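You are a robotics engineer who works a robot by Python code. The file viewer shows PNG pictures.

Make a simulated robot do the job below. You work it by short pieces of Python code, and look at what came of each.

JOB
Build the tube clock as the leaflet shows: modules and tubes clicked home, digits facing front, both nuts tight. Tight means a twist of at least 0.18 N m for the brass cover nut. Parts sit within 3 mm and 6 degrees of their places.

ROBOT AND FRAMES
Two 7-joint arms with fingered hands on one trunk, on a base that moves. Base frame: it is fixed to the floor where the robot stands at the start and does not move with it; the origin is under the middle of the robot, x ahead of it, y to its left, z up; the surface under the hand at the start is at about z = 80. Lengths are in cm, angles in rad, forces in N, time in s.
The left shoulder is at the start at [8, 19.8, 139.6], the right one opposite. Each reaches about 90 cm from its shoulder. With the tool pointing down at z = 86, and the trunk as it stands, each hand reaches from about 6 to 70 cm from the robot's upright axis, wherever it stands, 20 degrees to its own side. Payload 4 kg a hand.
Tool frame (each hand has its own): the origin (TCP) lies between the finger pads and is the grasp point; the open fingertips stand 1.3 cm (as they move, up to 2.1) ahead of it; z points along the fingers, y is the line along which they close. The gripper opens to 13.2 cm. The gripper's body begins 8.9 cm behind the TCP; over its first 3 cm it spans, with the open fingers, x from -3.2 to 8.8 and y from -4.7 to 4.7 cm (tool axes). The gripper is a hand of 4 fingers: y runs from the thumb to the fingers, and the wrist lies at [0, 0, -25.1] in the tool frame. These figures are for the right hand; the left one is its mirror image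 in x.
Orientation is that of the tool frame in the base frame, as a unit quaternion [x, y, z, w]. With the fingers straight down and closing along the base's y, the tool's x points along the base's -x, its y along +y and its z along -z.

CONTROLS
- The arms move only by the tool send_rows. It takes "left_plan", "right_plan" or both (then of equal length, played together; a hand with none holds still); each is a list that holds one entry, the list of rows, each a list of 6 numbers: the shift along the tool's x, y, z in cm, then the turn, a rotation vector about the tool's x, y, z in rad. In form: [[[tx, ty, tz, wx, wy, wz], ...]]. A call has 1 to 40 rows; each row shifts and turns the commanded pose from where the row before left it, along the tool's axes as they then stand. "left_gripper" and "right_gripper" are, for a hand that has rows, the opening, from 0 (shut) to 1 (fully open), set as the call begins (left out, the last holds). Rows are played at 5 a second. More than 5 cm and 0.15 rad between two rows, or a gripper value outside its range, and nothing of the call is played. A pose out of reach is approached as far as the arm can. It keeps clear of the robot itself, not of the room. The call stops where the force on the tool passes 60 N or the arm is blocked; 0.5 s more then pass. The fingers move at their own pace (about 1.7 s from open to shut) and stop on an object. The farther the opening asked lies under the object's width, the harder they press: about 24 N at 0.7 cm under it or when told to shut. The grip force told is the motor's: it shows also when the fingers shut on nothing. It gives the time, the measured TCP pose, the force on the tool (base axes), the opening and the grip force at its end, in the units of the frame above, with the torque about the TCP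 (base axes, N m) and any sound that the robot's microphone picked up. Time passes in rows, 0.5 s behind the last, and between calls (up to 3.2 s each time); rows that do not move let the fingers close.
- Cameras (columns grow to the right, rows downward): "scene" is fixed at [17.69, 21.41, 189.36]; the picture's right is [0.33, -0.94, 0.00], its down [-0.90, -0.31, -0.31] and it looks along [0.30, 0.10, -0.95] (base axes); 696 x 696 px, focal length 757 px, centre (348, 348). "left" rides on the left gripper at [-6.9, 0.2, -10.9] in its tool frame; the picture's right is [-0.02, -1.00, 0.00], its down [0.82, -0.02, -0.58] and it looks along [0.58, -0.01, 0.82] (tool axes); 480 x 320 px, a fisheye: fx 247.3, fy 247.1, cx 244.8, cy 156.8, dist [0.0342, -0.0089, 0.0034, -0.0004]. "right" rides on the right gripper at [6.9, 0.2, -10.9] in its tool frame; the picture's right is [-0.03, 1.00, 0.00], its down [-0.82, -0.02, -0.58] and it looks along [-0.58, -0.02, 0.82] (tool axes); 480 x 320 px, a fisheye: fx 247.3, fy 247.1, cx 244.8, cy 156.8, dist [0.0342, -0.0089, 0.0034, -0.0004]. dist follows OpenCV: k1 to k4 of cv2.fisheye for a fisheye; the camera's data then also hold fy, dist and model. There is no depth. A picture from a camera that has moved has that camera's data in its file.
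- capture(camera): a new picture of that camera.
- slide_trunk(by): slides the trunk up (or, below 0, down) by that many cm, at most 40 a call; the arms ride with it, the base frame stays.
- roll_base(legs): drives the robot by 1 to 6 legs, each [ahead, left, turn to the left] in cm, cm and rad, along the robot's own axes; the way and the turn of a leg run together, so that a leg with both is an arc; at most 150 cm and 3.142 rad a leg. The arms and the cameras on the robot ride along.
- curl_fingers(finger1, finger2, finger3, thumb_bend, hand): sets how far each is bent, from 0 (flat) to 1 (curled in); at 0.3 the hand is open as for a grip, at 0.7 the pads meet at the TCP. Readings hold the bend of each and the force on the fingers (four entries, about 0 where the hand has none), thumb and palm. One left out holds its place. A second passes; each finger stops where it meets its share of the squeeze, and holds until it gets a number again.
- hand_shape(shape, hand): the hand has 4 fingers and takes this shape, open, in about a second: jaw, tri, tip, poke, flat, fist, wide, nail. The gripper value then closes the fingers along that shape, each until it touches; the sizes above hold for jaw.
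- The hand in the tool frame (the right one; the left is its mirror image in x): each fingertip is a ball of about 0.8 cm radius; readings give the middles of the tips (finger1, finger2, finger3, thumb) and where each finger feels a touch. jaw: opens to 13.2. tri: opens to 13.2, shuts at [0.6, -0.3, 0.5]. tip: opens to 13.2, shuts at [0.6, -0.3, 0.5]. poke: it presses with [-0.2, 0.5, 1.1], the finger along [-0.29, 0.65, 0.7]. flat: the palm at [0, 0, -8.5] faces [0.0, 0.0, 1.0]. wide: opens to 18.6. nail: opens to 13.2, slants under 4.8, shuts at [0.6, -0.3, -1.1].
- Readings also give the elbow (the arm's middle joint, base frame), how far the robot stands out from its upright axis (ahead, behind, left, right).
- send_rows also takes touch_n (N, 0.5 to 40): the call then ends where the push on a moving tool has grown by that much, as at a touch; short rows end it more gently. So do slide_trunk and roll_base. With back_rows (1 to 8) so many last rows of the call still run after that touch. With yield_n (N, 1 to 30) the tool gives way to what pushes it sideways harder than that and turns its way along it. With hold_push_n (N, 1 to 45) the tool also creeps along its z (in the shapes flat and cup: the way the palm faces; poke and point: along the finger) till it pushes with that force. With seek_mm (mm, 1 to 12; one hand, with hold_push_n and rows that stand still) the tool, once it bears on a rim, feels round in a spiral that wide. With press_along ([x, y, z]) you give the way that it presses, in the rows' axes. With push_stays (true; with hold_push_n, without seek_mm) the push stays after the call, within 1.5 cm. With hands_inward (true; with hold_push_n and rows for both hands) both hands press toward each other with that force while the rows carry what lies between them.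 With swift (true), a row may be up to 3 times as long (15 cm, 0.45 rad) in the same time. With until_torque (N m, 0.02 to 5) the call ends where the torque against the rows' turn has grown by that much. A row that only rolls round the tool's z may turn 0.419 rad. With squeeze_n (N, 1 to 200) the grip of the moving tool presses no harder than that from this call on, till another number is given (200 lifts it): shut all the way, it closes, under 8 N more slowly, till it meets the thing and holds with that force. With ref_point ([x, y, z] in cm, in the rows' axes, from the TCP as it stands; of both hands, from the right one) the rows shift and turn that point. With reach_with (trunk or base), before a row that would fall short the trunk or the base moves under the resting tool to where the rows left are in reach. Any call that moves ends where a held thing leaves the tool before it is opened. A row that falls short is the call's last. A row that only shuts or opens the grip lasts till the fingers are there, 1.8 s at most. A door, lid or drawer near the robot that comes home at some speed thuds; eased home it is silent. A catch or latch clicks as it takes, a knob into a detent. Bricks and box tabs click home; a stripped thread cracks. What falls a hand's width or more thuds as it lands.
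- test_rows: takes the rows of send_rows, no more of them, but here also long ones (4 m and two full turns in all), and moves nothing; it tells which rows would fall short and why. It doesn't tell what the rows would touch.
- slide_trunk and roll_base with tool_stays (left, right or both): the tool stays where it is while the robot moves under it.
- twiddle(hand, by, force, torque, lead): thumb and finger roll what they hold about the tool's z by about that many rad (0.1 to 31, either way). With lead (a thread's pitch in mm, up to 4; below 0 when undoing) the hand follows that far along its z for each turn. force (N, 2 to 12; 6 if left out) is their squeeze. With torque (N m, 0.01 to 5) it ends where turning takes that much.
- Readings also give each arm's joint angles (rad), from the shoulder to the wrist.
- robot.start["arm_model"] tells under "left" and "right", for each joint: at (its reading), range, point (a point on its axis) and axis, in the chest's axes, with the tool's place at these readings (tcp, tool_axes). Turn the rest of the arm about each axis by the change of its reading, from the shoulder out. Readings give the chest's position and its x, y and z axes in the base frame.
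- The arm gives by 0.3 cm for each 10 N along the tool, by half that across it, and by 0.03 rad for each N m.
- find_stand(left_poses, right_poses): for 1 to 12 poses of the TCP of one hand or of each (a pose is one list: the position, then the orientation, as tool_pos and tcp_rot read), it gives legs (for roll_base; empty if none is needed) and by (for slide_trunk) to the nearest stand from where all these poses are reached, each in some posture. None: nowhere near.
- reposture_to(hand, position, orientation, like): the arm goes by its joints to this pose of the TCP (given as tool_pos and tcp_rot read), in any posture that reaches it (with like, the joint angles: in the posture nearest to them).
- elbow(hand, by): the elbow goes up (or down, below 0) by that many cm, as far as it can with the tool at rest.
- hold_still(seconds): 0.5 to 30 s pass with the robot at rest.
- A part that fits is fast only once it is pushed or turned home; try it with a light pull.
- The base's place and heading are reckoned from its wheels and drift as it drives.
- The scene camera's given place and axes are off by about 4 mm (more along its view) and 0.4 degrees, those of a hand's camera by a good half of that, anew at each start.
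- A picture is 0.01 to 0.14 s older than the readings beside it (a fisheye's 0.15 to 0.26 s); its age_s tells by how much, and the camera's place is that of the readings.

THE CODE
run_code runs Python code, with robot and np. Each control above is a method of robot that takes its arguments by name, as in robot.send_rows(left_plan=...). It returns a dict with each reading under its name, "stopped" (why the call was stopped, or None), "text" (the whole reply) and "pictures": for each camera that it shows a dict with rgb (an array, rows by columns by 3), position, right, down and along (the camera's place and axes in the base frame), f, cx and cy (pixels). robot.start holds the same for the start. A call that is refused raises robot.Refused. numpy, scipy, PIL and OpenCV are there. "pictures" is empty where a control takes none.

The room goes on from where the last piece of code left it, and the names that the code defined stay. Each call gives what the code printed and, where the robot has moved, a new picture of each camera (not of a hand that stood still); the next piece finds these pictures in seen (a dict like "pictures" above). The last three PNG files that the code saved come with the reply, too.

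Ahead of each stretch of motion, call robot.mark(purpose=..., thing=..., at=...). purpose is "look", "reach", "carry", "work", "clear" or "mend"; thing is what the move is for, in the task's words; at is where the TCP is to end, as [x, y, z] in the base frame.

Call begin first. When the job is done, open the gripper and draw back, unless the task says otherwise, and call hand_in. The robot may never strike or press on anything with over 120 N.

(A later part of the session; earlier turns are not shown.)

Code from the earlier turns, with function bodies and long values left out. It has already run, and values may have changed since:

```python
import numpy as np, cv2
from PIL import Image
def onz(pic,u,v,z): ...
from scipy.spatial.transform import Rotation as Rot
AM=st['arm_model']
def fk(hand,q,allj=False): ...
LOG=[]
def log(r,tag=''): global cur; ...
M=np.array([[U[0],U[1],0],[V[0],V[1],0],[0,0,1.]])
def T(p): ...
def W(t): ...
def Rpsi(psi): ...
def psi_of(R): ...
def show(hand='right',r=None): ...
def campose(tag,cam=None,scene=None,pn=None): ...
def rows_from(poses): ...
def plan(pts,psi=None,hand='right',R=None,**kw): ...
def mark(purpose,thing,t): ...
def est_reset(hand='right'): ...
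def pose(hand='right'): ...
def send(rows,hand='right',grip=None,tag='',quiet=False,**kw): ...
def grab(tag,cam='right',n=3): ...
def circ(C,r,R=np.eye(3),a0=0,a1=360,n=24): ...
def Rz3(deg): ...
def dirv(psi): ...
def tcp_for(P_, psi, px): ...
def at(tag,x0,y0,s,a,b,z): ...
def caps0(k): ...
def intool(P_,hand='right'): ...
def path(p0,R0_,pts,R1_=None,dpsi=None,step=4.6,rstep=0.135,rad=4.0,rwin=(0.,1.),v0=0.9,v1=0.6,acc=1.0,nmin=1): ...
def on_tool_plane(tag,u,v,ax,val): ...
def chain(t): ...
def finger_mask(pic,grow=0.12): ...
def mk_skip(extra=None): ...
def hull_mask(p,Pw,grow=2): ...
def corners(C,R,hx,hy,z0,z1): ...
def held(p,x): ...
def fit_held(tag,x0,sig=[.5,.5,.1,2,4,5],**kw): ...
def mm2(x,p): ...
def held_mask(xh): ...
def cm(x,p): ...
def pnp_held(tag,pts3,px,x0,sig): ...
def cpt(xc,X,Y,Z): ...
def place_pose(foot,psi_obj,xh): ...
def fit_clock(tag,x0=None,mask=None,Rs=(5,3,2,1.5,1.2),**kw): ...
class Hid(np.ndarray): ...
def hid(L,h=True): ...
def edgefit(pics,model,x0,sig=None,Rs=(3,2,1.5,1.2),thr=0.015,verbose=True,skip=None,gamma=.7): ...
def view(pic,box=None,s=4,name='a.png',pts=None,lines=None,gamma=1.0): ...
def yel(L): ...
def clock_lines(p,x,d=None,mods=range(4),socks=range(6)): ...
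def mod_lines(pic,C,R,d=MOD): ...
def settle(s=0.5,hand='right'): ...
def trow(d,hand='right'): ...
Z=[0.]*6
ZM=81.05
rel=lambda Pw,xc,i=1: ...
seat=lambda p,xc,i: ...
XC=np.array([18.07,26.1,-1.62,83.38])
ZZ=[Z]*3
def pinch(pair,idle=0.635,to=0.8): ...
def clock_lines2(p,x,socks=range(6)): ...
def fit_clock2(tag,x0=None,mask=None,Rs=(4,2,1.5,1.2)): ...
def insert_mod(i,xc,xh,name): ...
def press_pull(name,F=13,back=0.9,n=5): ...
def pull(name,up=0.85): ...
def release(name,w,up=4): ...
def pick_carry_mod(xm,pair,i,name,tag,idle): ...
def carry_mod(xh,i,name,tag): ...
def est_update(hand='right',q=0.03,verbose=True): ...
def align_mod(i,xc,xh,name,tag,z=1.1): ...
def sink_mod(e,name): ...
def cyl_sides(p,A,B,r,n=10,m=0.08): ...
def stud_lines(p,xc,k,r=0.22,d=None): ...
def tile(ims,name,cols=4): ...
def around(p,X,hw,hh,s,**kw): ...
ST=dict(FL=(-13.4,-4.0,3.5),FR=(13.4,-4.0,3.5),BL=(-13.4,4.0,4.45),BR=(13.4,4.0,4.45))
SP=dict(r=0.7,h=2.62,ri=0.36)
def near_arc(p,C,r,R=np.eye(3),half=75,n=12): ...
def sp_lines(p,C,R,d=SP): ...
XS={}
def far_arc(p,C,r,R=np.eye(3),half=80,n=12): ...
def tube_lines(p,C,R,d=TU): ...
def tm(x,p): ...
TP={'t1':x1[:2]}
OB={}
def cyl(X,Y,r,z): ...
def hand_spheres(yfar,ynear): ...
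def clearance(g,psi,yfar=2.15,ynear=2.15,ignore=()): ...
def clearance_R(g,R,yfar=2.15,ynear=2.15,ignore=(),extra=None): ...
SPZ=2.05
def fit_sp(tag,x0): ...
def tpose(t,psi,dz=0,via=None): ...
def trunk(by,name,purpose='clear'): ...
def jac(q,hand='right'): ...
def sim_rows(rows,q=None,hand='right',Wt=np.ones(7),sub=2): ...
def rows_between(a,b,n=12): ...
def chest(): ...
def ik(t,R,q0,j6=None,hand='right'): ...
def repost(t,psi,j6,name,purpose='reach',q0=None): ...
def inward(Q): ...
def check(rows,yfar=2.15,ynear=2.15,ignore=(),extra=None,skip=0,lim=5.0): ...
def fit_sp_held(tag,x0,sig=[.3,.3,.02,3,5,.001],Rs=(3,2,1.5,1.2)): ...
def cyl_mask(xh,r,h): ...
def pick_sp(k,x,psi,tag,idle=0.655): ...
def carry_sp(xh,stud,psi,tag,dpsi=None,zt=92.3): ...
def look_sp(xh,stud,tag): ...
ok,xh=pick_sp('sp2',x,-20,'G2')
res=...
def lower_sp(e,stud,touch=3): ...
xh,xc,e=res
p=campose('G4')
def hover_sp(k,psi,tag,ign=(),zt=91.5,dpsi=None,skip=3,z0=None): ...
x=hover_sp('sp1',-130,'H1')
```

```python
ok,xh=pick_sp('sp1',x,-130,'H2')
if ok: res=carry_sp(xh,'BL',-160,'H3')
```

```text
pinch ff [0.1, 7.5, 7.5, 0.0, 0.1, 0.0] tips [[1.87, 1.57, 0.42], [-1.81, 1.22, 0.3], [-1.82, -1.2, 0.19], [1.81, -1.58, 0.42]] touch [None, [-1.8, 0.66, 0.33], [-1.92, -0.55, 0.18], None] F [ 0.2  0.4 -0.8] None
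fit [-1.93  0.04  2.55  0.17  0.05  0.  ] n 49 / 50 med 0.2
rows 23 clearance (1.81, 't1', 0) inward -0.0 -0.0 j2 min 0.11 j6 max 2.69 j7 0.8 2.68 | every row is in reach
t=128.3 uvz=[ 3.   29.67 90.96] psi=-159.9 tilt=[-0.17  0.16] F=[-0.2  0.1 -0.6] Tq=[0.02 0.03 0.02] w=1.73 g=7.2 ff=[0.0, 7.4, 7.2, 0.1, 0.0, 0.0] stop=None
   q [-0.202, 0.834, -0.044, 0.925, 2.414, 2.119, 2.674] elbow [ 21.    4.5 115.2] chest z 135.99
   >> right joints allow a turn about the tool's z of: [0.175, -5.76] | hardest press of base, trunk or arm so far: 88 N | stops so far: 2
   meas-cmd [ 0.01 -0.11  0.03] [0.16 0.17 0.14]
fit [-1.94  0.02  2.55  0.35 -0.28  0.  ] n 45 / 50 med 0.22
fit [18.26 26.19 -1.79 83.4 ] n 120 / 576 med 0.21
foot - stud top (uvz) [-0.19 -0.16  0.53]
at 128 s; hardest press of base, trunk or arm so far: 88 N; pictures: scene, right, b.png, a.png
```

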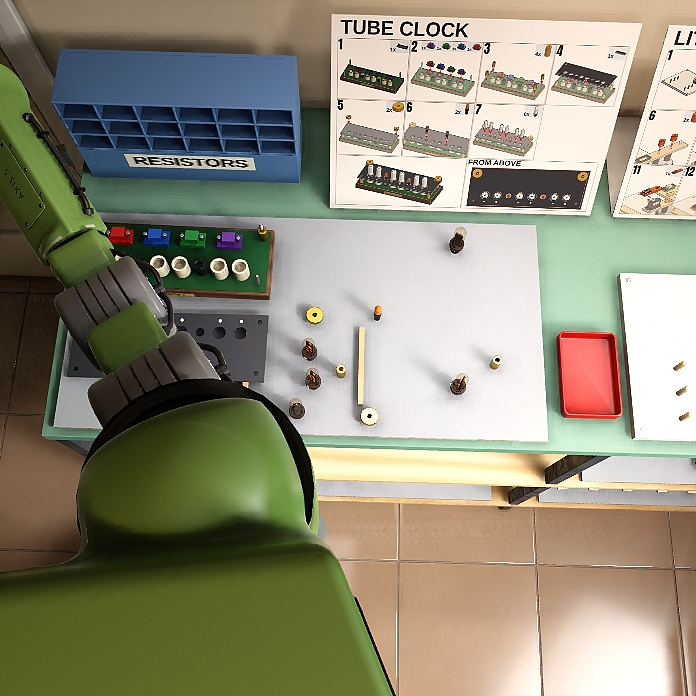

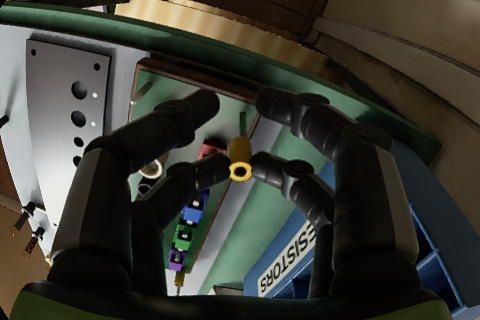

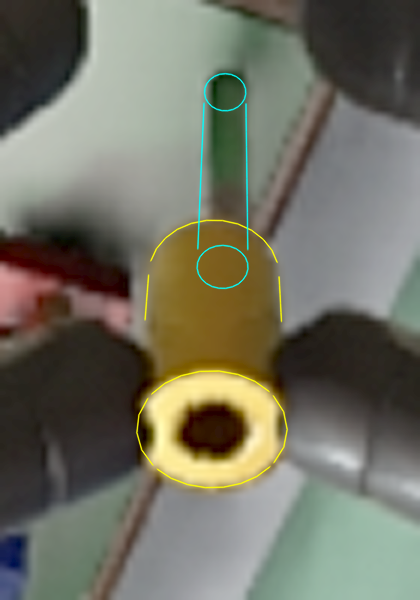

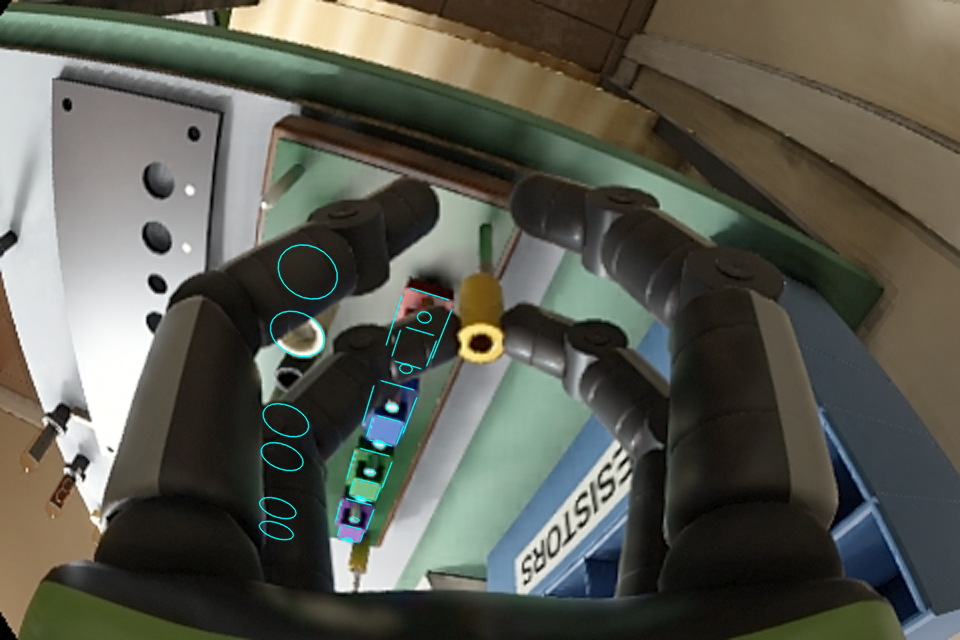

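```python
xh,xc,e=res
dz=lower_sp(e+[0.01,-0.01,0],'BL')
grab('H4');p=campose('H4');view(p,(190,90,290,210),4,'a.png',gamma=.6)
if dz<0.3:
    OB['spBL']=[cyl(-13.4,4,.7,2.62)]
    release('brass spacer',2.2)
    x=hover_sp('sp3',-145,'I1')
```

```text
t=132.2 uvz=[ 3.13 29.77 85.72] psi=-159.9 tilt=[-0.08  0.08] F=[-1.8 -0.3  1.6] Tq=[ 0.   -0.03  0.01] w=1.73 g=8.0 ff=[0.0, 7.7, 7.9, 0.0, 0.1, 0.1] stop=None
   q [-0.199, 0.895, -0.133, 0.773, 2.552, 1.855, 2.81] elbow [ 20.7   4.7 115.7] chest z 135.99
   >> right joints allow a turn about the tool's z of: [0.175, -5.76] | hardest press of base, trunk or arm so far: 88 N | stops so far: 2
   meas-cmd [-0.04 -0.16 -0.03] [0.05 0.05 0.11]
foot above board -0.23 [[1.87, 1.57, 0.42], [-1.81, 1.22, 0.3], [-1.78, -1.13, 0.21], [1.81, -1.58, 0.42]]
released [0.1, 0.2, 0.2, 0.0, 0.1, 0.0] 2.13
rows 25 clearance (1.36, 'sp3', 21) inward -0.0 3.6 j2 min -0.28 j6 max 2.84 j7 0.63 2.81 | every row is in reach
t=138.9 uvz=[65.48  9.24 85.9 ] psi=-145.1 tilt=[-0.07 -0.09] F=[ 0.2  0.7 -0.9] Tq=[-0.   -0.04 -0.03] w=2.66 g=0.1 ff=[0.0, 0.0, 0.0, 0.0, 0.1, 0.0] stop=None
   q [1.234, -0.072, 0.525, 1.412, 2.25, 2.375, 0.813] elbow [ 43.2 -11.5 105.6] chest z 135.96
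   >> right joints allow a turn about the tool's z of: [2.269, -4.014] | hardest press of base, trunk or arm so far: 88 N | stops so far: 2
   meas-cmd [ 0.09 -0.11  0.1 ] [-0.09  0.07 -0.06]
fit [66.76 10.52] n 56 / 56 med 0.18
at 139 s; hardest press of base, trunk or arm so far: 88 N; pictures: scene, right, a.png, b.png
```

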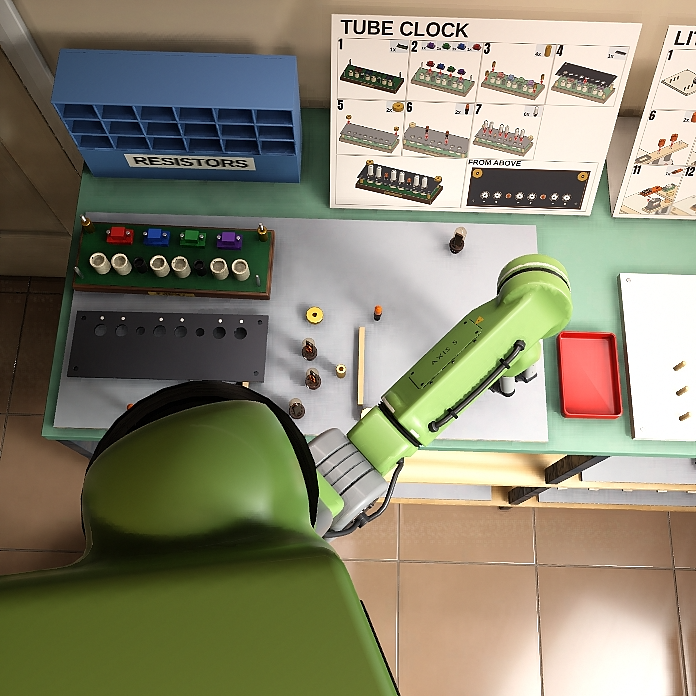

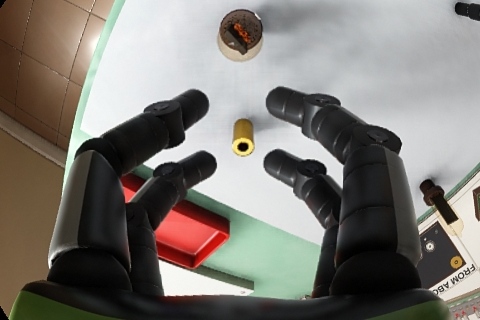

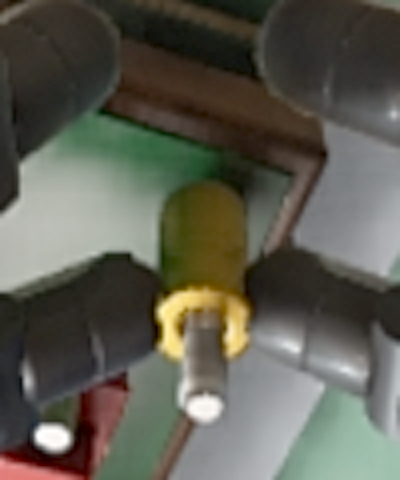

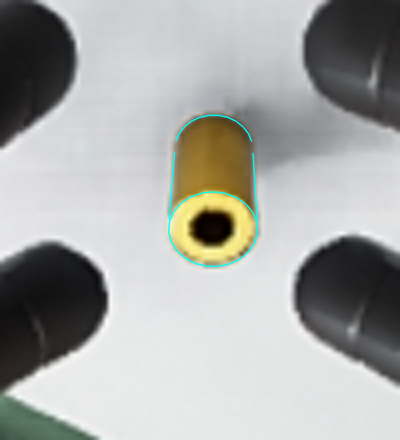

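```python
def carry_sp(xh,stud,psi,tag,dpsi=None,zt=92.3,via=None,z1=None):
    X,Y,H=ST[stud];h,_=place_pose(cpt(XC,X,Y,H+0.55),psi,list(xh[:5])+[0]);p0=T(pose()[0])
    rows=plan([[p0[0],p0[1],zt]]+([via] if via else [])+[[h[0],h[1],z1 or zt],h],psi=psi,dpsi=dpsi,rwin=(.2,.85),rad=2.5,v1=.4)+ZZ
    if not check(rows,1.3,1.6,extra=[[xh[0],xh[1],xh[2]-.7,.75]],ignore=['stud'+stud]):return None
    mark('carry','brass spacer',h);send(rows);return look_sp(xh,stud,tag)
ok,xh=pick_sp('sp3',x,-145,'I2')
if ok: res=carry_sp(xh,'FL',-150,'I3',via=[40,20,92],zt=91.5)
```

```text
pinch ff [0.1, 0.0, 0.1, 0.0, 0.0, 0.1] tips [[1.78, 1.56, 0.52], [-1.8, 0.63, -0.05], [-1.77, -0.58, 0.01], [1.84, -1.62, 0.5]] touch None F [-0.1 -0.9  0.1] None
fit [-1.81 -0.07  2.55 -0.17  0.61  0.  ] n 10 / 50 med 0.31
at 141 s; hardest press of base, trunk or arm so far: 88 N; pictures: scene, right
```

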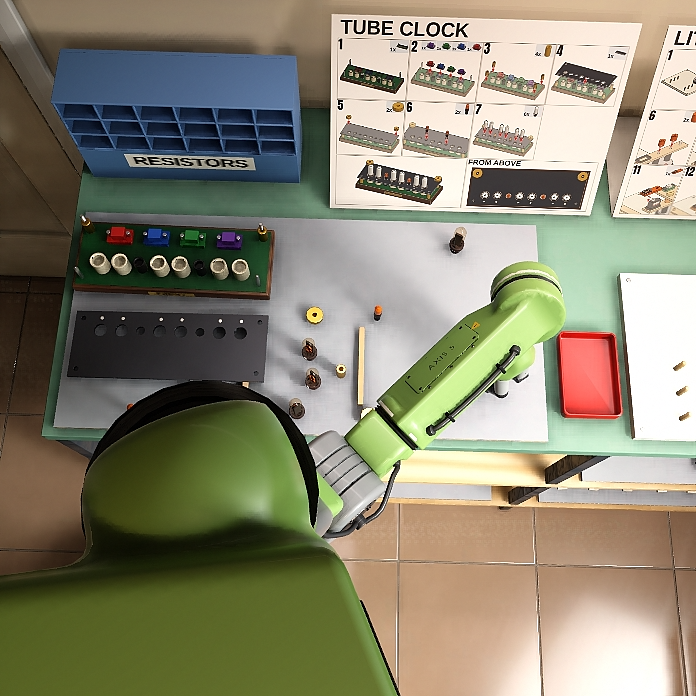

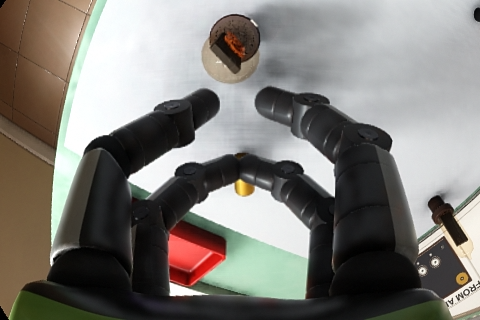

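```python
r=settle()
grab('I3');p=campose('I3');view(p,(205,135,285,215),10,'a.png',gamma=.6)
print(T(pose()[0]),[l[1]['right_tool_pos'] for l in LOG[-4:]],[T(l[1]['right_tool_pos']).round(2) for l in LOG[-4:]])
```

```text
t=141.5 uvz=[65.3   9.33 83.64] psi=-145.1 tilt=[-0.07 -0.09] F=[1.4 0.5 1. ] Tq=[ 0.02 -0.01 -0.01] w=1.76 g=0.0 ff=[0.0, 0.1, 0.1, 0.1, 0.0, 0.0] stop=None
   q [1.229, -0.052, 0.459, 1.401, 2.318, 2.276, 0.887] elbow [ 43.  -11.6 105. ] chest z 135.96
   >> hardest press of base, trunk or arm so far: 88 N | stops so far: 2
   meas-cmd [ 0.03 -0.12  0.04] [-0.08  0.06 -0.05]
   meanF [-0.   0.2 -0.3]
[65.27145554  9.4486525  83.60370784] [[54.6, 10.53, 85.9], [54.62, 10.75, 83.62], [54.63, 10.73, 83.64], [54.63, 10.73, 83.64]] [array([65.48,  9.24, 85.9 ]), array([65.27,  9.32, 83.62]), array([65.3 ,  9.33, 83.64]), array([65.3 ,  9.33, 83.64])]
at 142 s; hardest press of base, trunk or arm so far: 88 N; pictures: scene, a.png
```

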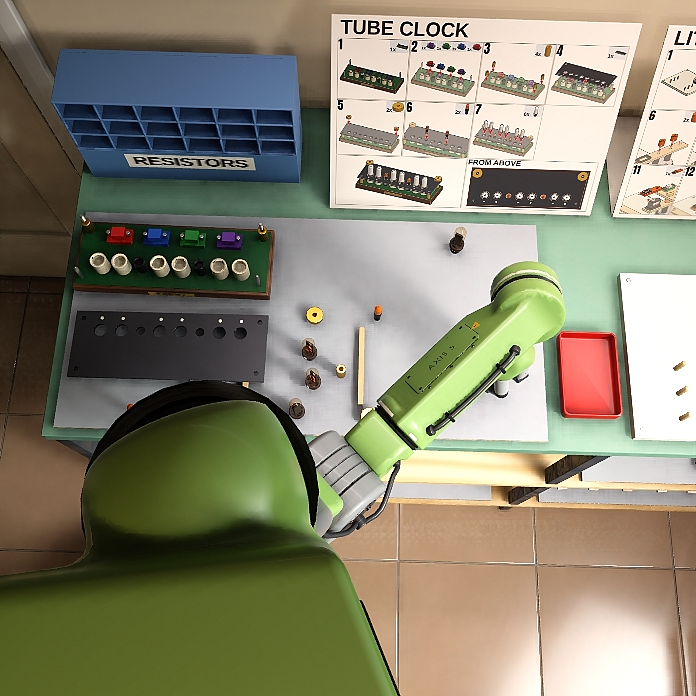

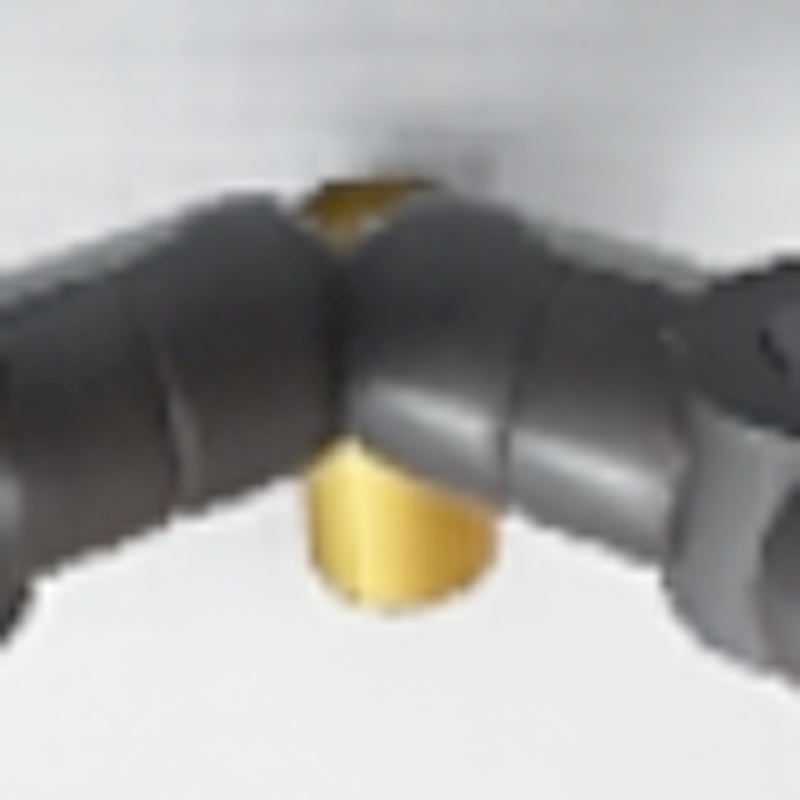

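```python
for t in('I1','I2','I3'):
    p=campose(t);c=T(onz(p,*( (240,30) if t=='I1' else (235,39)),ZM+1.95))
    x=edgefit([p],lambda x,pp:[near_arc(pp,W([x[0],x[1],ZM+1.95]),1.11,half=100,n=24)],TP['t2'],sig=[1,1],Rs=(5,3,2,1.5))
    print(t,p['tool_R'].T@(W([*x,ZM])-p['tool_pos']),T(p['tool_pos']).round(2))
p=campose('I1');print('spacer in tool at hover',p['tool_R'].T@(W([66.76,10.52,ZM])-p['tool_pos']))
for t in('G1','H1'):
    p=campose(t);xx=fit_sp(t,XS['sp2' if t=='G1' else 'sp1']);print(p['tool_R'].T@(W([*xx,ZM])-p['tool_pos']))
p=campose('I3')
for a,b,z in[(375,180,ZM+.1),(395,612,ZM+1.3),(303,520,ZM+.7),(497,530,ZM+.7)]:
    P_=at('I3',205,135,10,a,b,z);print(P_.round(2),intool(P_).round(2))
view(campose('I1'),(205,0,275,70),8,'a.png',gamma=.6);view(campose('I3'),(195,5,275,90),8,'b.png',gamma=.6)
```

```text
fit [61.05  6.59] n 24 / 24 med 0.14
I1 [5.13799855 0.25837107 4.77055239] [65.4   9.33 85.82]
fit [61.19  6.6 ] n 24 / 24 med 0.16
I2 [4.97468413e+00 2.62851935e-03 2.55545386e+00] [65.27  9.45 83.6 ]
fit [61.19  6.6 ] n 24 / 24 med 0.17
I3 [4.97739653e+00 1.83361578e-03 2.55545490e+00] [65.27  9.45 83.6 ]
spacer in tool at hover [-1.79518841  0.19836213  4.76809724]
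fit [65.23 24.45] n 55 / 56 med 0.25
[-1.83088572 -0.03568678  4.65938067]
fit [60.07 25.83] n 55 / 56 med 0.17
[-1.79957446 -0.0183577   4.75847241]
[67.17 10.94 81.15] [-2.41  0.13  2.45]
[69.34 12.54 82.35] [-5.11  0.2   1.25]
[69.45 11.85 81.75] [-4.8  -0.42  1.85]
[68.79 13.01 81.75] [-4.92  0.9   1.85]
at 142 s; hardest press of base, trunk or arm so far: 88 N; pictures: a.png, b.png
```

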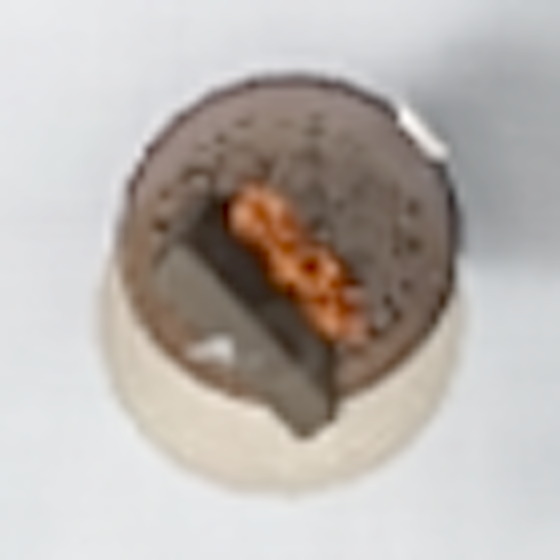

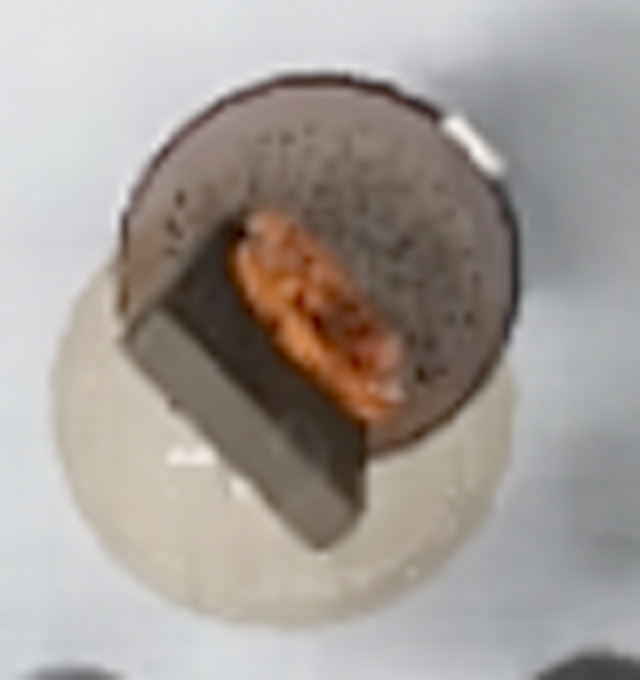

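```python
def Rtilt(psi,b): return Rpsi(psi)@Rot.from_rotvec([0,np.radians(b),0]).as_matrix()
print((M@Rtilt(0,75)).round(2))
PIN=np.array([-1.8,0,0.5])
def tilt_poses(P_,psi,b0,b1,n): return [(W(P_)-Rtilt(psi,b)@PIN,Rtilt(psi,b)) for b in np.linspace(b0,b1,n)]
RG=np.array(AM['right']['range'])
def arm_pts(q,dz=0):
    p,R,ps=fk('right',q,True);pc,Rc=fk('right',np.array(cur['right_joint angles']));Rb=Rz3(np.degrees(cur['robot x, y, heading'][2]))
    return [T(pose()[0]+Rb@(a-pc))+[0,0,dz] for a in ps]
for P_ in ([67.7,11.3,83.1],[60,19,83.1]):
  for psi in (-30,-50,-70,-210,-230,-250):
    for dz in (-10,):
        p0,R0_=pose();Pp=np.array(P_)-[0,0,dz]
        tp=tilt_poses(Pp,psi,0,75,13);rows=rows_from(path(p0,R0_,[p0-[0,0,dz]+[0,0,.01],tp[0][0]],tp[0][1],dpsi=psi-psi_of(R0_))+tp[1:])
        Q=sim_rows(rows,sub=1);mg=np.minimum(Q-RG[:,0],RG[:,1]-Q)[-13:].min(0);ps=arm_pts(Q[-1],dz)
        print(P_[:2],psi,dz,'q',Q[-1].round(2),'margin',mg.min().round(2),int(mg.argmin())+1,'inw',inward(Q[-13:]).max().round(1),'wrist',ps[5].round(0),'elbow',ps[3].round(0))
```

```text
[[ 0.26  0.    0.97]
 [ 0.   -1.   -0.  ]
 [ 0.97  0.   -0.26]]
[67.7, 11.3] -30 -10 q [ 0.66 -0.07  0.77  0.76  1.05  2.27 -0.63] margin 0.39 6 inw 3.3 wrist [47. 23. 92.] elbow [39. -6. 99.]
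[67.7, 11.3] -50 -10 q [ 0.73  0.36  0.65  0.25  0.94  2.63 -0.61] margin 0.21 4 inw 2.3 wrist [52. 30. 92.] elbow [ 43.   3. 104.]
[67.7, 11.3] -70 -10 q [ 0.83  0.93  0.03  0.13  0.81  3.01 -0.67] margin -0.15 6 inw 2.4 wrist [59. 33. 92.] elbow [ 48.   9. 109.]
[67.7, 11.3] -210 -10 q [ 1.67  0.96 -0.18  0.39  2.56  3.12  0.92] margin -0.29 6 inw -0.0 wrist [89. -1. 92.] elbow [ 63.  -9. 107.]
[67.7, 11.3] -230 -10 q [ 1.77  0.49 -0.08  1.1   3.23  2.71  1.78] margin -0.37 5 inw -0.0 wrist [83. -7. 91.] elbow [ 54. -14.  97.]
[67.7, 11.3] -250 -10 q [ 1.83  0.25 -0.15  1.53  3.67  2.22  2.36] margin -0.8 5 inw -0.0 wrist [ 76. -12.  91.] elbow [ 46. -16.  93.]
[60, 19] -30 -10 q [ 0.46  0.27  0.68  0.37  0.97  2.51 -0.6 ] margin 0.33 4 inw 1.6 wrist [39. 31. 92.] elbow [ 38.   3. 103.]
[60, 19] -50 -10 q [ 0.55  1.07 -0.49  0.64  0.72  3.02 -0.82] margin -0.16 6 inw 1.6 wrist [44. 36. 92.] elbow [ 40.   9. 106.]
[60, 19] -70 -10 q [ 0.66  1.46 -0.73  0.23  0.89  3.14 -0.57] margin -0.28 6 inw 1.6 wrist [50. 34. 93.] elbow [ 44.  12. 114.]
[60, 19] -210 -10 q [ 1.48  0.65 -0.16  0.94  3.08  2.82  1.58] margin -0.22 5 inw -0.0 wrist [81.  7. 91.] elbow [55. -7. 99.]
[60, 19] -230 -10 q [ 1.55  0.37 -0.2   1.42  3.59  2.33  2.24] margin -0.73 5 inw -0.0 wrist [76.  0. 91.] elbow [ 48. -12.  94.]
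[60, 19] -250 -10 q [ 1.57  0.15 -0.27  1.79  3.85  1.87  2.66] margin -0.99 5 inw -0.0 wrist [68. -4. 91.] elbow [ 40. -16.  92.]
at 142 s; hardest press of base, trunk or arm so far: 88 N; pictures: none, as the robot has not moved
```

```python
def lying_lines(p,x):
    d=M.T@dirv(x[2]);C=W([x[0],x[1],ZM+SP['r']]);A,B=C-d*SP['h']/2,C+d*SP['h']/2
    R=np.stack([[0,0,1.],np.cross(d,[0,0,1.]),d],1)
    return cyl_sides(p,A,B,SP['r'],10)+[circ(A,SP['r'],R,n=20),circ(B,SP['r'],R,-70,70,10)]
xl=[68.25,11.72,36.4]
pp=np.array([xl[0],xl[1],ZM+0.72])-0.62*dirv(xl[2]);g=tcp_for(pp,xl[2]-180,-1.8);p0=T(pose()[0])
mark('mend','brass spacer',g+[0,0,1.9])
r=send(plan([p0+[0,0,.7],g+[0,0,1.9]],psi=xl[2]-180,step=.6,rad=.4)+ZZ,grip=2.7/13.2)
grab('I4');p=campose('I4');xl=edgefit([p],lambda x,pp:lying_lines(pp,x),xl,sig=[1,1,10],Rs=(4,2,1.5,1.2),skip=mk_skip())
view(p,(190,100,290,210),6,'a.png',lines=lying_lines(p,xl))
```

```text
t=143.0 uvz=[66.41 10.22 84.17] psi=-143.6 tilt=[-0.07 -0.09] F=[-0.  -1.   0.7] Tq=[-0.02  0.01  0.  ] w=2.57 g=0.1 ff=[0.0, 0.0, 0.1, 0.0, 0.0, 0.0] stop=None
   q [1.23, -0.003, 0.461, 1.356, 2.311, 2.285, 0.852] elbow [ 44.  -10.7 105.5] chest z 135.96
   >> right joints allow a turn about the tool's z of: [2.094, -4.014] | hardest press of base, trunk or arm so far: 88 N | stops so far: 2
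   meas-cmd [ 0.11 -0.06  0.  ] [-0.09  0.07 -0.01]
fit [68.13 11.71 36.73] n 50 / 50 med 0.3
at 143 s; hardest press of base, trunk or arm so far: 88 N; pictures: scene, right, a.png
```

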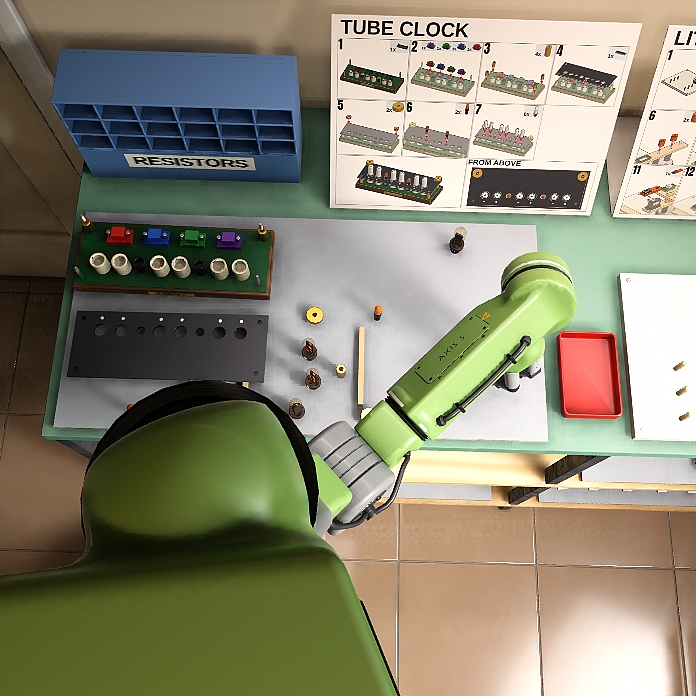

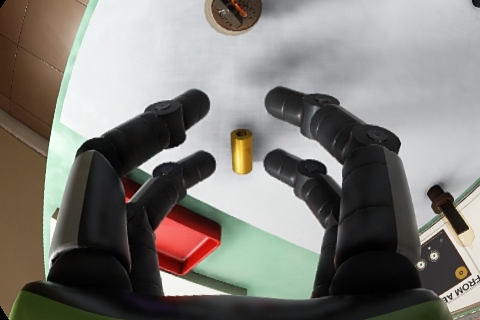

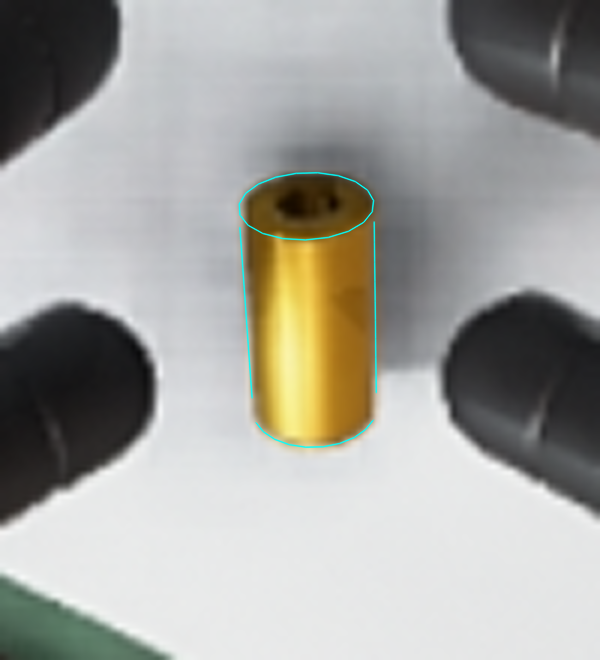

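```python
pp=np.array([xl[0],xl[1],ZM+0.72])-0.58*dirv(xl[2]);g=tcp_for(pp,xl[2]-180,-1.8)
mark('mend','brass spacer',g)
rows=plan([g+[0,0,.6]],psi=xl[2]-180,step=.5)+[[0,0,.18,0,0,0]]*6
r=send(rows,touch_n=3);print(r['right_fingertips'],r.get('right_touch'))
```

```text
t=145.3 uvz=[66.16 10.26 82.32] psi=-143.6 tilt=[-0.07 -0.09] F=[ 0.5 -0.2  0. ] Tq=[ 0.01 -0.01 -0.02] w=2.61 g=0.0 ff=[0.0, 0.0, 0.0, 0.0, 0.1, 0.1] stop=stopped in row 9 (right hand): the force on the tool changed by as much as was asked; the commanded pose now lies on the row's line, as far along as the tool got
   q [1.227, 0.009, 0.41, 1.344, 2.363, 2.203, 0.908] elbow [ 43.7 -10.8 105.4] chest z 135.95
   >> right joints allow a turn about the tool's z of: [2.094, -4.014] | hardest press of base, trunk or arm so far: 88 N | stops so far: 2 | stopped in row 9 (right hand): the force on the tool changed by as much as was asked; the commanded pose now lies on the row's line, as far along as the tool got
[[1.72, 2.16, 0.53], [-1.74, 2.06, 0.59], [-1.77, -2.13, 0.54], [1.8, -2.05, 0.57]] None
at 145 s; hardest press of base, trunk or arm so far: 88 N; pictures: scene, right
```

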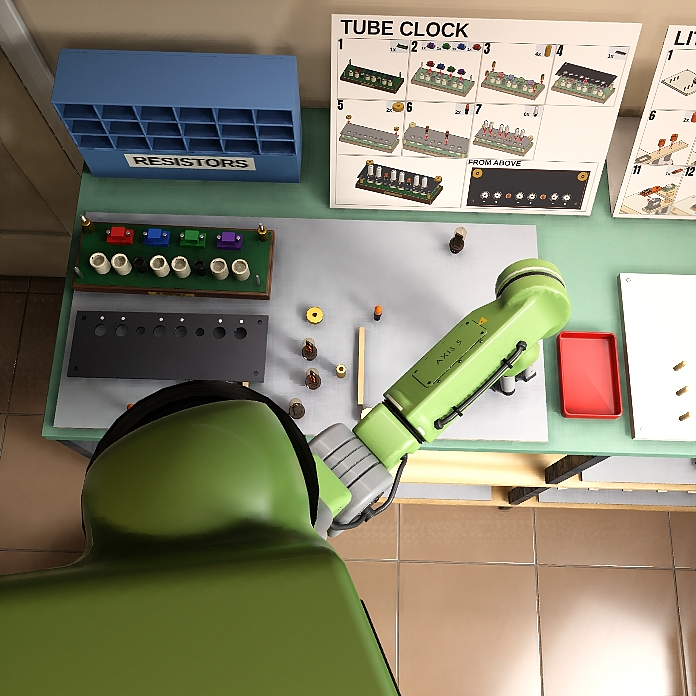

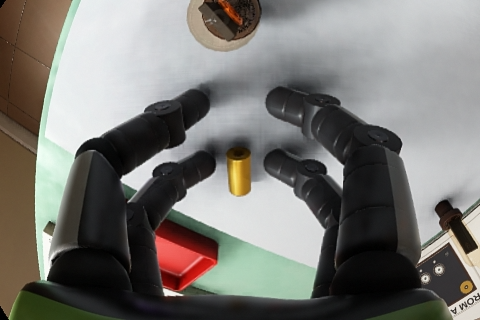

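```python
r=send([[0,0,.1,0,0,0]],quiet=True)
ok=pinch('far',None,0.71);show()
grab('I5');p=campose('I5');view(p,(190,110,290,220),5,'a.png',lines=lying_lines(p,xl))
```

```text
pinch ff [0.0, 6.3, 4.4, 0.0, 0.1, 0.0] tips [[1.72, 2.16, 0.53], [-1.78, 1.98, 0.68], [-1.83, -0.6, 0.43], [1.8, -2.05, 0.57]] touch [None, [-1.87, 1.53, 1.19], [-1.83, 0.02, 0.72], None] F [ 0.  -1.3  4. ] None
t=146.8 uvz=[66.21 10.14 82.66] psi=-143.5 tilt=[0.04 0.25] F=[ 0.  -1.3  4. ] Tq=[ 0.1  -0.03  0.01] w=2.79 g=5.1 ff=[0.0, 6.3, 4.4, 0.0, 0.1, 0.0] stop=None
   q [1.229, 0.009, 0.412, 1.346, 2.365, 2.203, 0.908] elbow [ 43.7 -10.8 105.4] chest z 135.99
   >> hardest press of base, trunk or arm so far: 88 N | stops so far: 2
at 147 s; hardest press of base, trunk or arm so far: 88 N; pictures: scene, a.png
```

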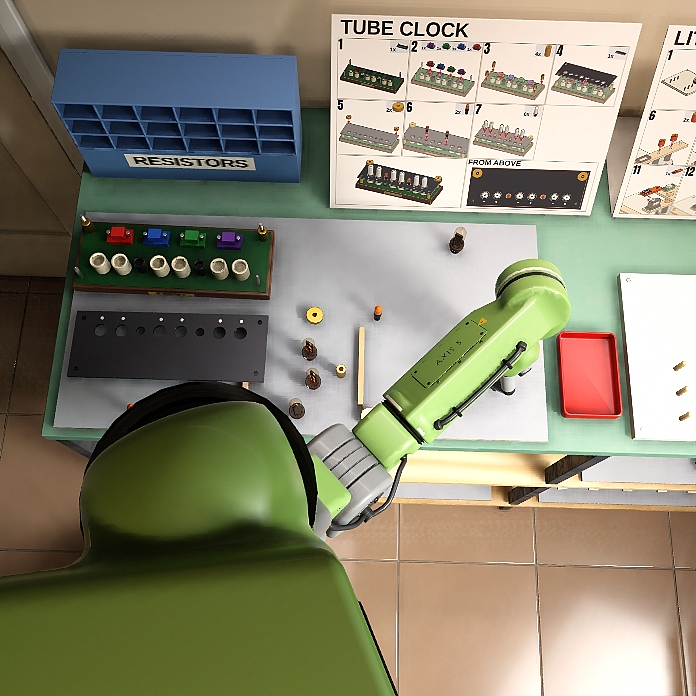

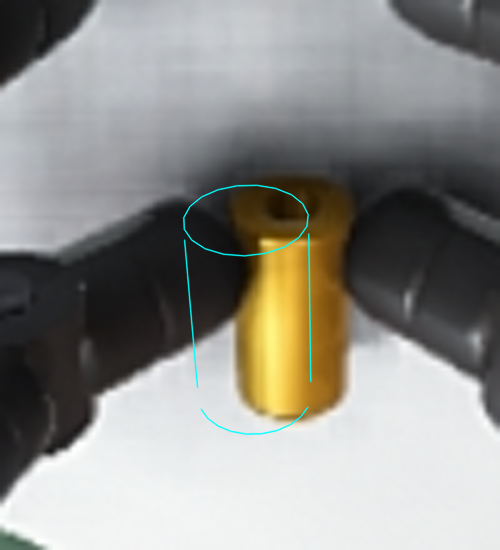

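```python
est_reset()
mark('mend','brass spacer',T(pose()[0])+[0,0,1.2])
r=send([[0,0,-.15,0,0,0]]*3+[[0,0,-.5,0,0,0]]*2+[Z]*2);est_reset();print(r['right_fingertips'],r.get('right_touch'))
grab('I6');p=campose('I6');view(p,(190,110,290,220),6,'a.png')
```

```text
t=148.3 uvz=[66.12 10.36 83.51] psi=-143.0 tilt=[0.13 0.19] F=[ 0.5 -0.5  0.3] Tq=[-0.03 -0.01  0.  ] w=2.79 g=0.1 ff=[0.0, 0.0, 0.0, 0.0, 0.1, 0.0] stop=None
   q [1.225, -0.005, 0.445, 1.36, 2.33, 2.257, 0.867] elbow [ 43.8 -10.4 105.2] chest z 135.96
   >> right joints allow a turn about the tool's z of: [2.094, -4.014] | hardest press of base, trunk or arm so far: 88 N | stops so far: 2
   meas-cmd [-0.09  0.22 -0.6 ] [-0.07 -0.09  0.47]
[[1.72, 2.16, 0.53], [-1.81, 1.45, 0.53], [-1.81, -0.55, 0.38], [1.8, -2.05, 0.57]] None
at 148 s; hardest press of base, trunk or arm so far: 88 N; pictures: scene, right, a.png
```

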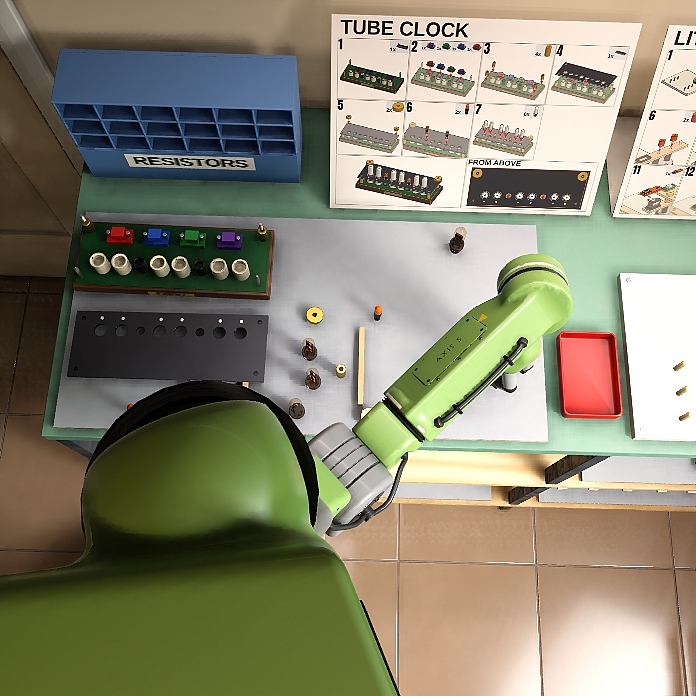

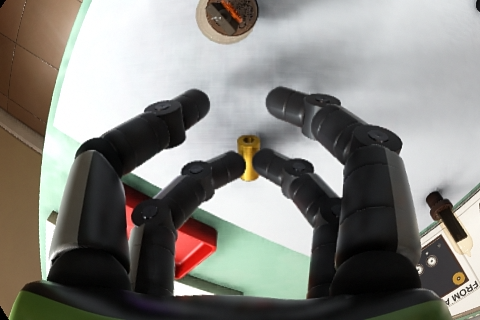

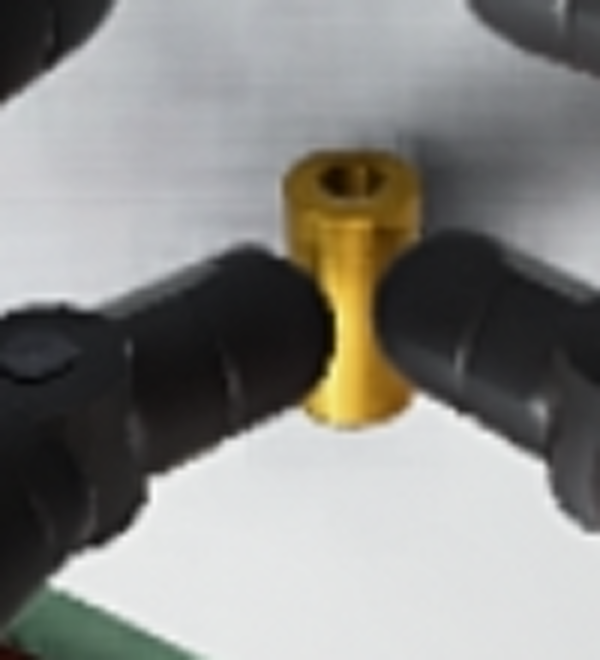

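```python
p=campose('I6')
d0=T(p['tool_pos']+p['tool_R']@[-2.45,0.68,1.8]);xl=edgefit([p],lambda x,pp:lying_lines(pp,x),[d0[0],d0[1],36.7],sig=[1,1,10],Rs=(4,2,1.5,1.2),skip=lambda pp,Q:mk_skip()(pp,Q)&(np.abs(Q[:,1]-165)<11))
print(intool([xl[0],xl[1],ZM+.69]).round(2))
view(p,(190,110,290,220),5,'b.png',lines=lying_lines(p,xl))
pp=np.array([xl[0],xl[1],ZM+0.72])-0.58*dirv(xl[2]);g=tcp_for(pp,xl[2]-180,-1.8);g[2]=T(pose()[0])[2]-1.27
mark('mend','brass spacer',g)
r=send([Z]+plan([g+[0,0,1.2],g],psi=xl[2]-180,step=.35,v0=.35,v1=.25,rad=.3)+ZZ,grip=2.2/13.2)
grab('I7');p=campose('I7');x7=edgefit([p],lambda x,pp:lying_lines(pp,x),xl,sig=[1,1,10],Rs=(4,2,1.5,1.2),skip=mk_skip());print(intool([x7[0],x7[1],ZM+.69]).round(2))
view(p,(190,110,290,220),5,'a.png',lines=lying_lines(p,x7))
```

```text
fit [67.72 12.19 35.71] n 36 / 50 med 0.24
[-2.37  0.51  1.78]
t=150.3 uvz=[65.82 10.75 82.42] psi=-144.6 tilt=[ 0.05 -0.32] F=[0.5 0.7 0.6] Tq=[ 0.01  0.01 -0.01] w=2.21 g=0.1 ff=[0.0, 0.7, 0.0, 0.0, 0.1, 0.0] stop=None
   q [1.213, 0.016, 0.405, 1.342, 2.361, 2.201, 0.939] elbow [ 43.7 -10.7 105.4] chest z 135.96
   >> right joints allow a turn about the tool's z of: [2.094, -4.014] | hardest press of base, trunk or arm so far: 88 N | stops so far: 2
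   meas-cmd [ 0.03 -0.06  0.18] [-0.32 -0.05 -0.3 ]
fit [67.63 12.29 37.02] n 50 / 50 med 0.24
[-2.37  0.17  0.58]
at 150 s; hardest press of base, trunk or arm so far: 88 N; pictures: scene, right, b.png, a.png
```

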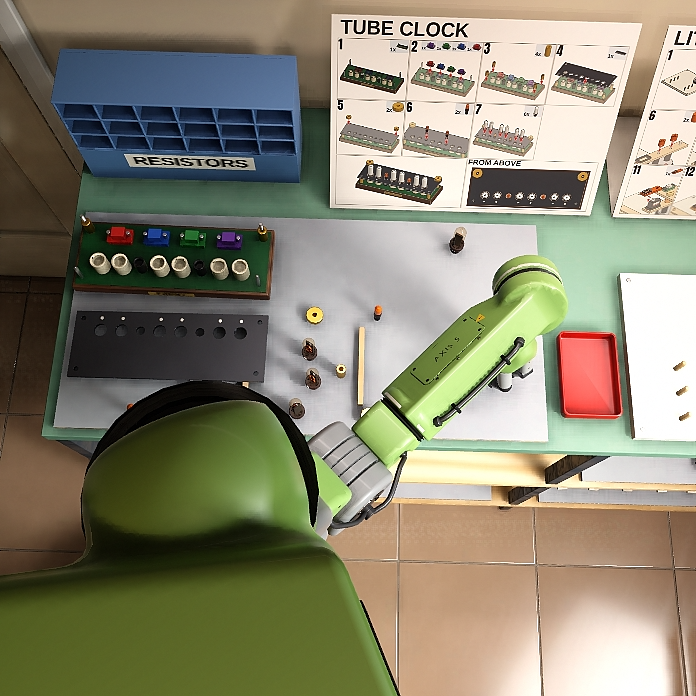

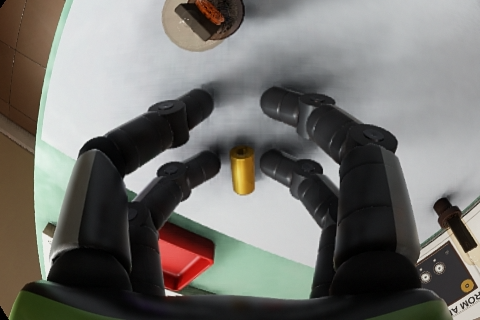

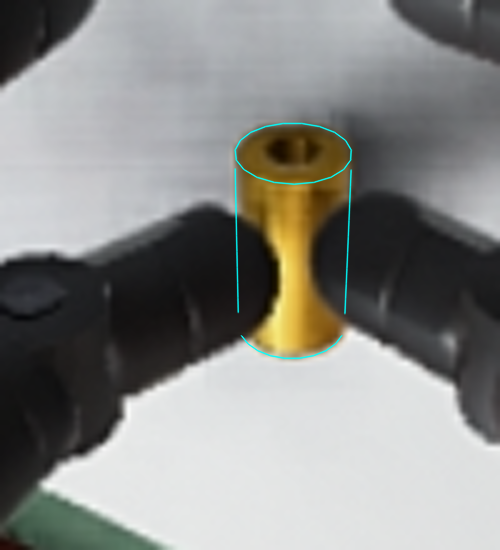

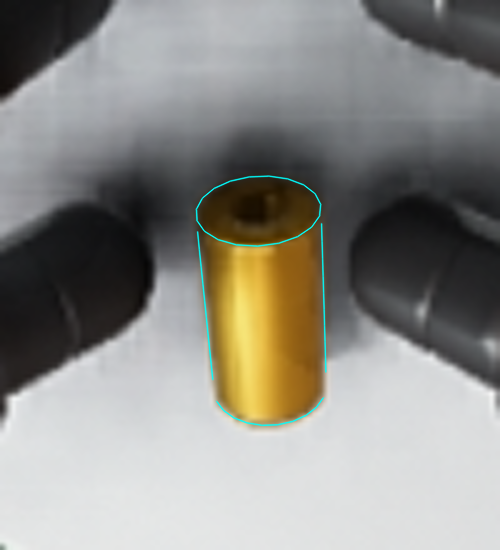

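```python
r=send([[0,0.14,-.16,0,0,0],Z],quiet=True);print(r['right_finger forces'])
ok=pinch('far',None,0.705)
ff=cur['right_finger forces']
if ok:
    r=send([[0,0,-.3,0,0,0]]*2+[[0,0,-.6,0,0,0]]*2+[Z]*2);print(r['right_fingertips'],r.get('right_touch'))
grab('I8');p=campose('I8');view(p,(190,110,290,220),6,'a.png')
```

```text
[0.0, 0.0, 0.0, 0.0, 0.0, 0.0]
pinch ff [0.0, 5.1, 5.2, 0.0, 0.0, 0.1] tips [[1.81, 1.94, 0.56], [-1.78, 1.24, 0.67], [-1.76, -1.17, 0.66], [1.84, -1.9, 0.55]] touch [None, [-1.88, 0.72, 0.84], [-1.79, -0.6, 0.86], None] F [-0.2  0.2  1.5] None
t=153.0 uvz=[65.86 10.72 83.72] psi=-144.6 tilt=[-0.02 -0.41] F=[ 0.1  0.3 -0.8] Tq=[-0.    0.02  0.  ] w=2.34 g=0.1 ff=[0.1, 0.0, 0.1, 0.0, 0.1, 0.0] stop=stopped in row 5 (right hand): the held thing left the tool; the commanded pose is now the measured one
   q [1.211, 0.007, 0.44, 1.351, 2.323, 2.264, 0.902] elbow [ 43.8 -10.4 105.6] chest z 135.96
   >> right joints allow a turn about the tool's z of: [2.094, -4.014] | hardest press of base, trunk or arm so far: 88 N | stops so far: 2 | stopped in row 5 (right hand): the held thing left the tool; the commanded pose is now the measured one
[[1.81, 1.94, 0.56], [-1.81, 0.61, 0.5], [-1.81, -0.67, 0.51], [1.84, -1.9, 0.55]] None
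at 153 s; hardest press of base, trunk or arm so far: 88 N; pictures: scene, right, a.png
```

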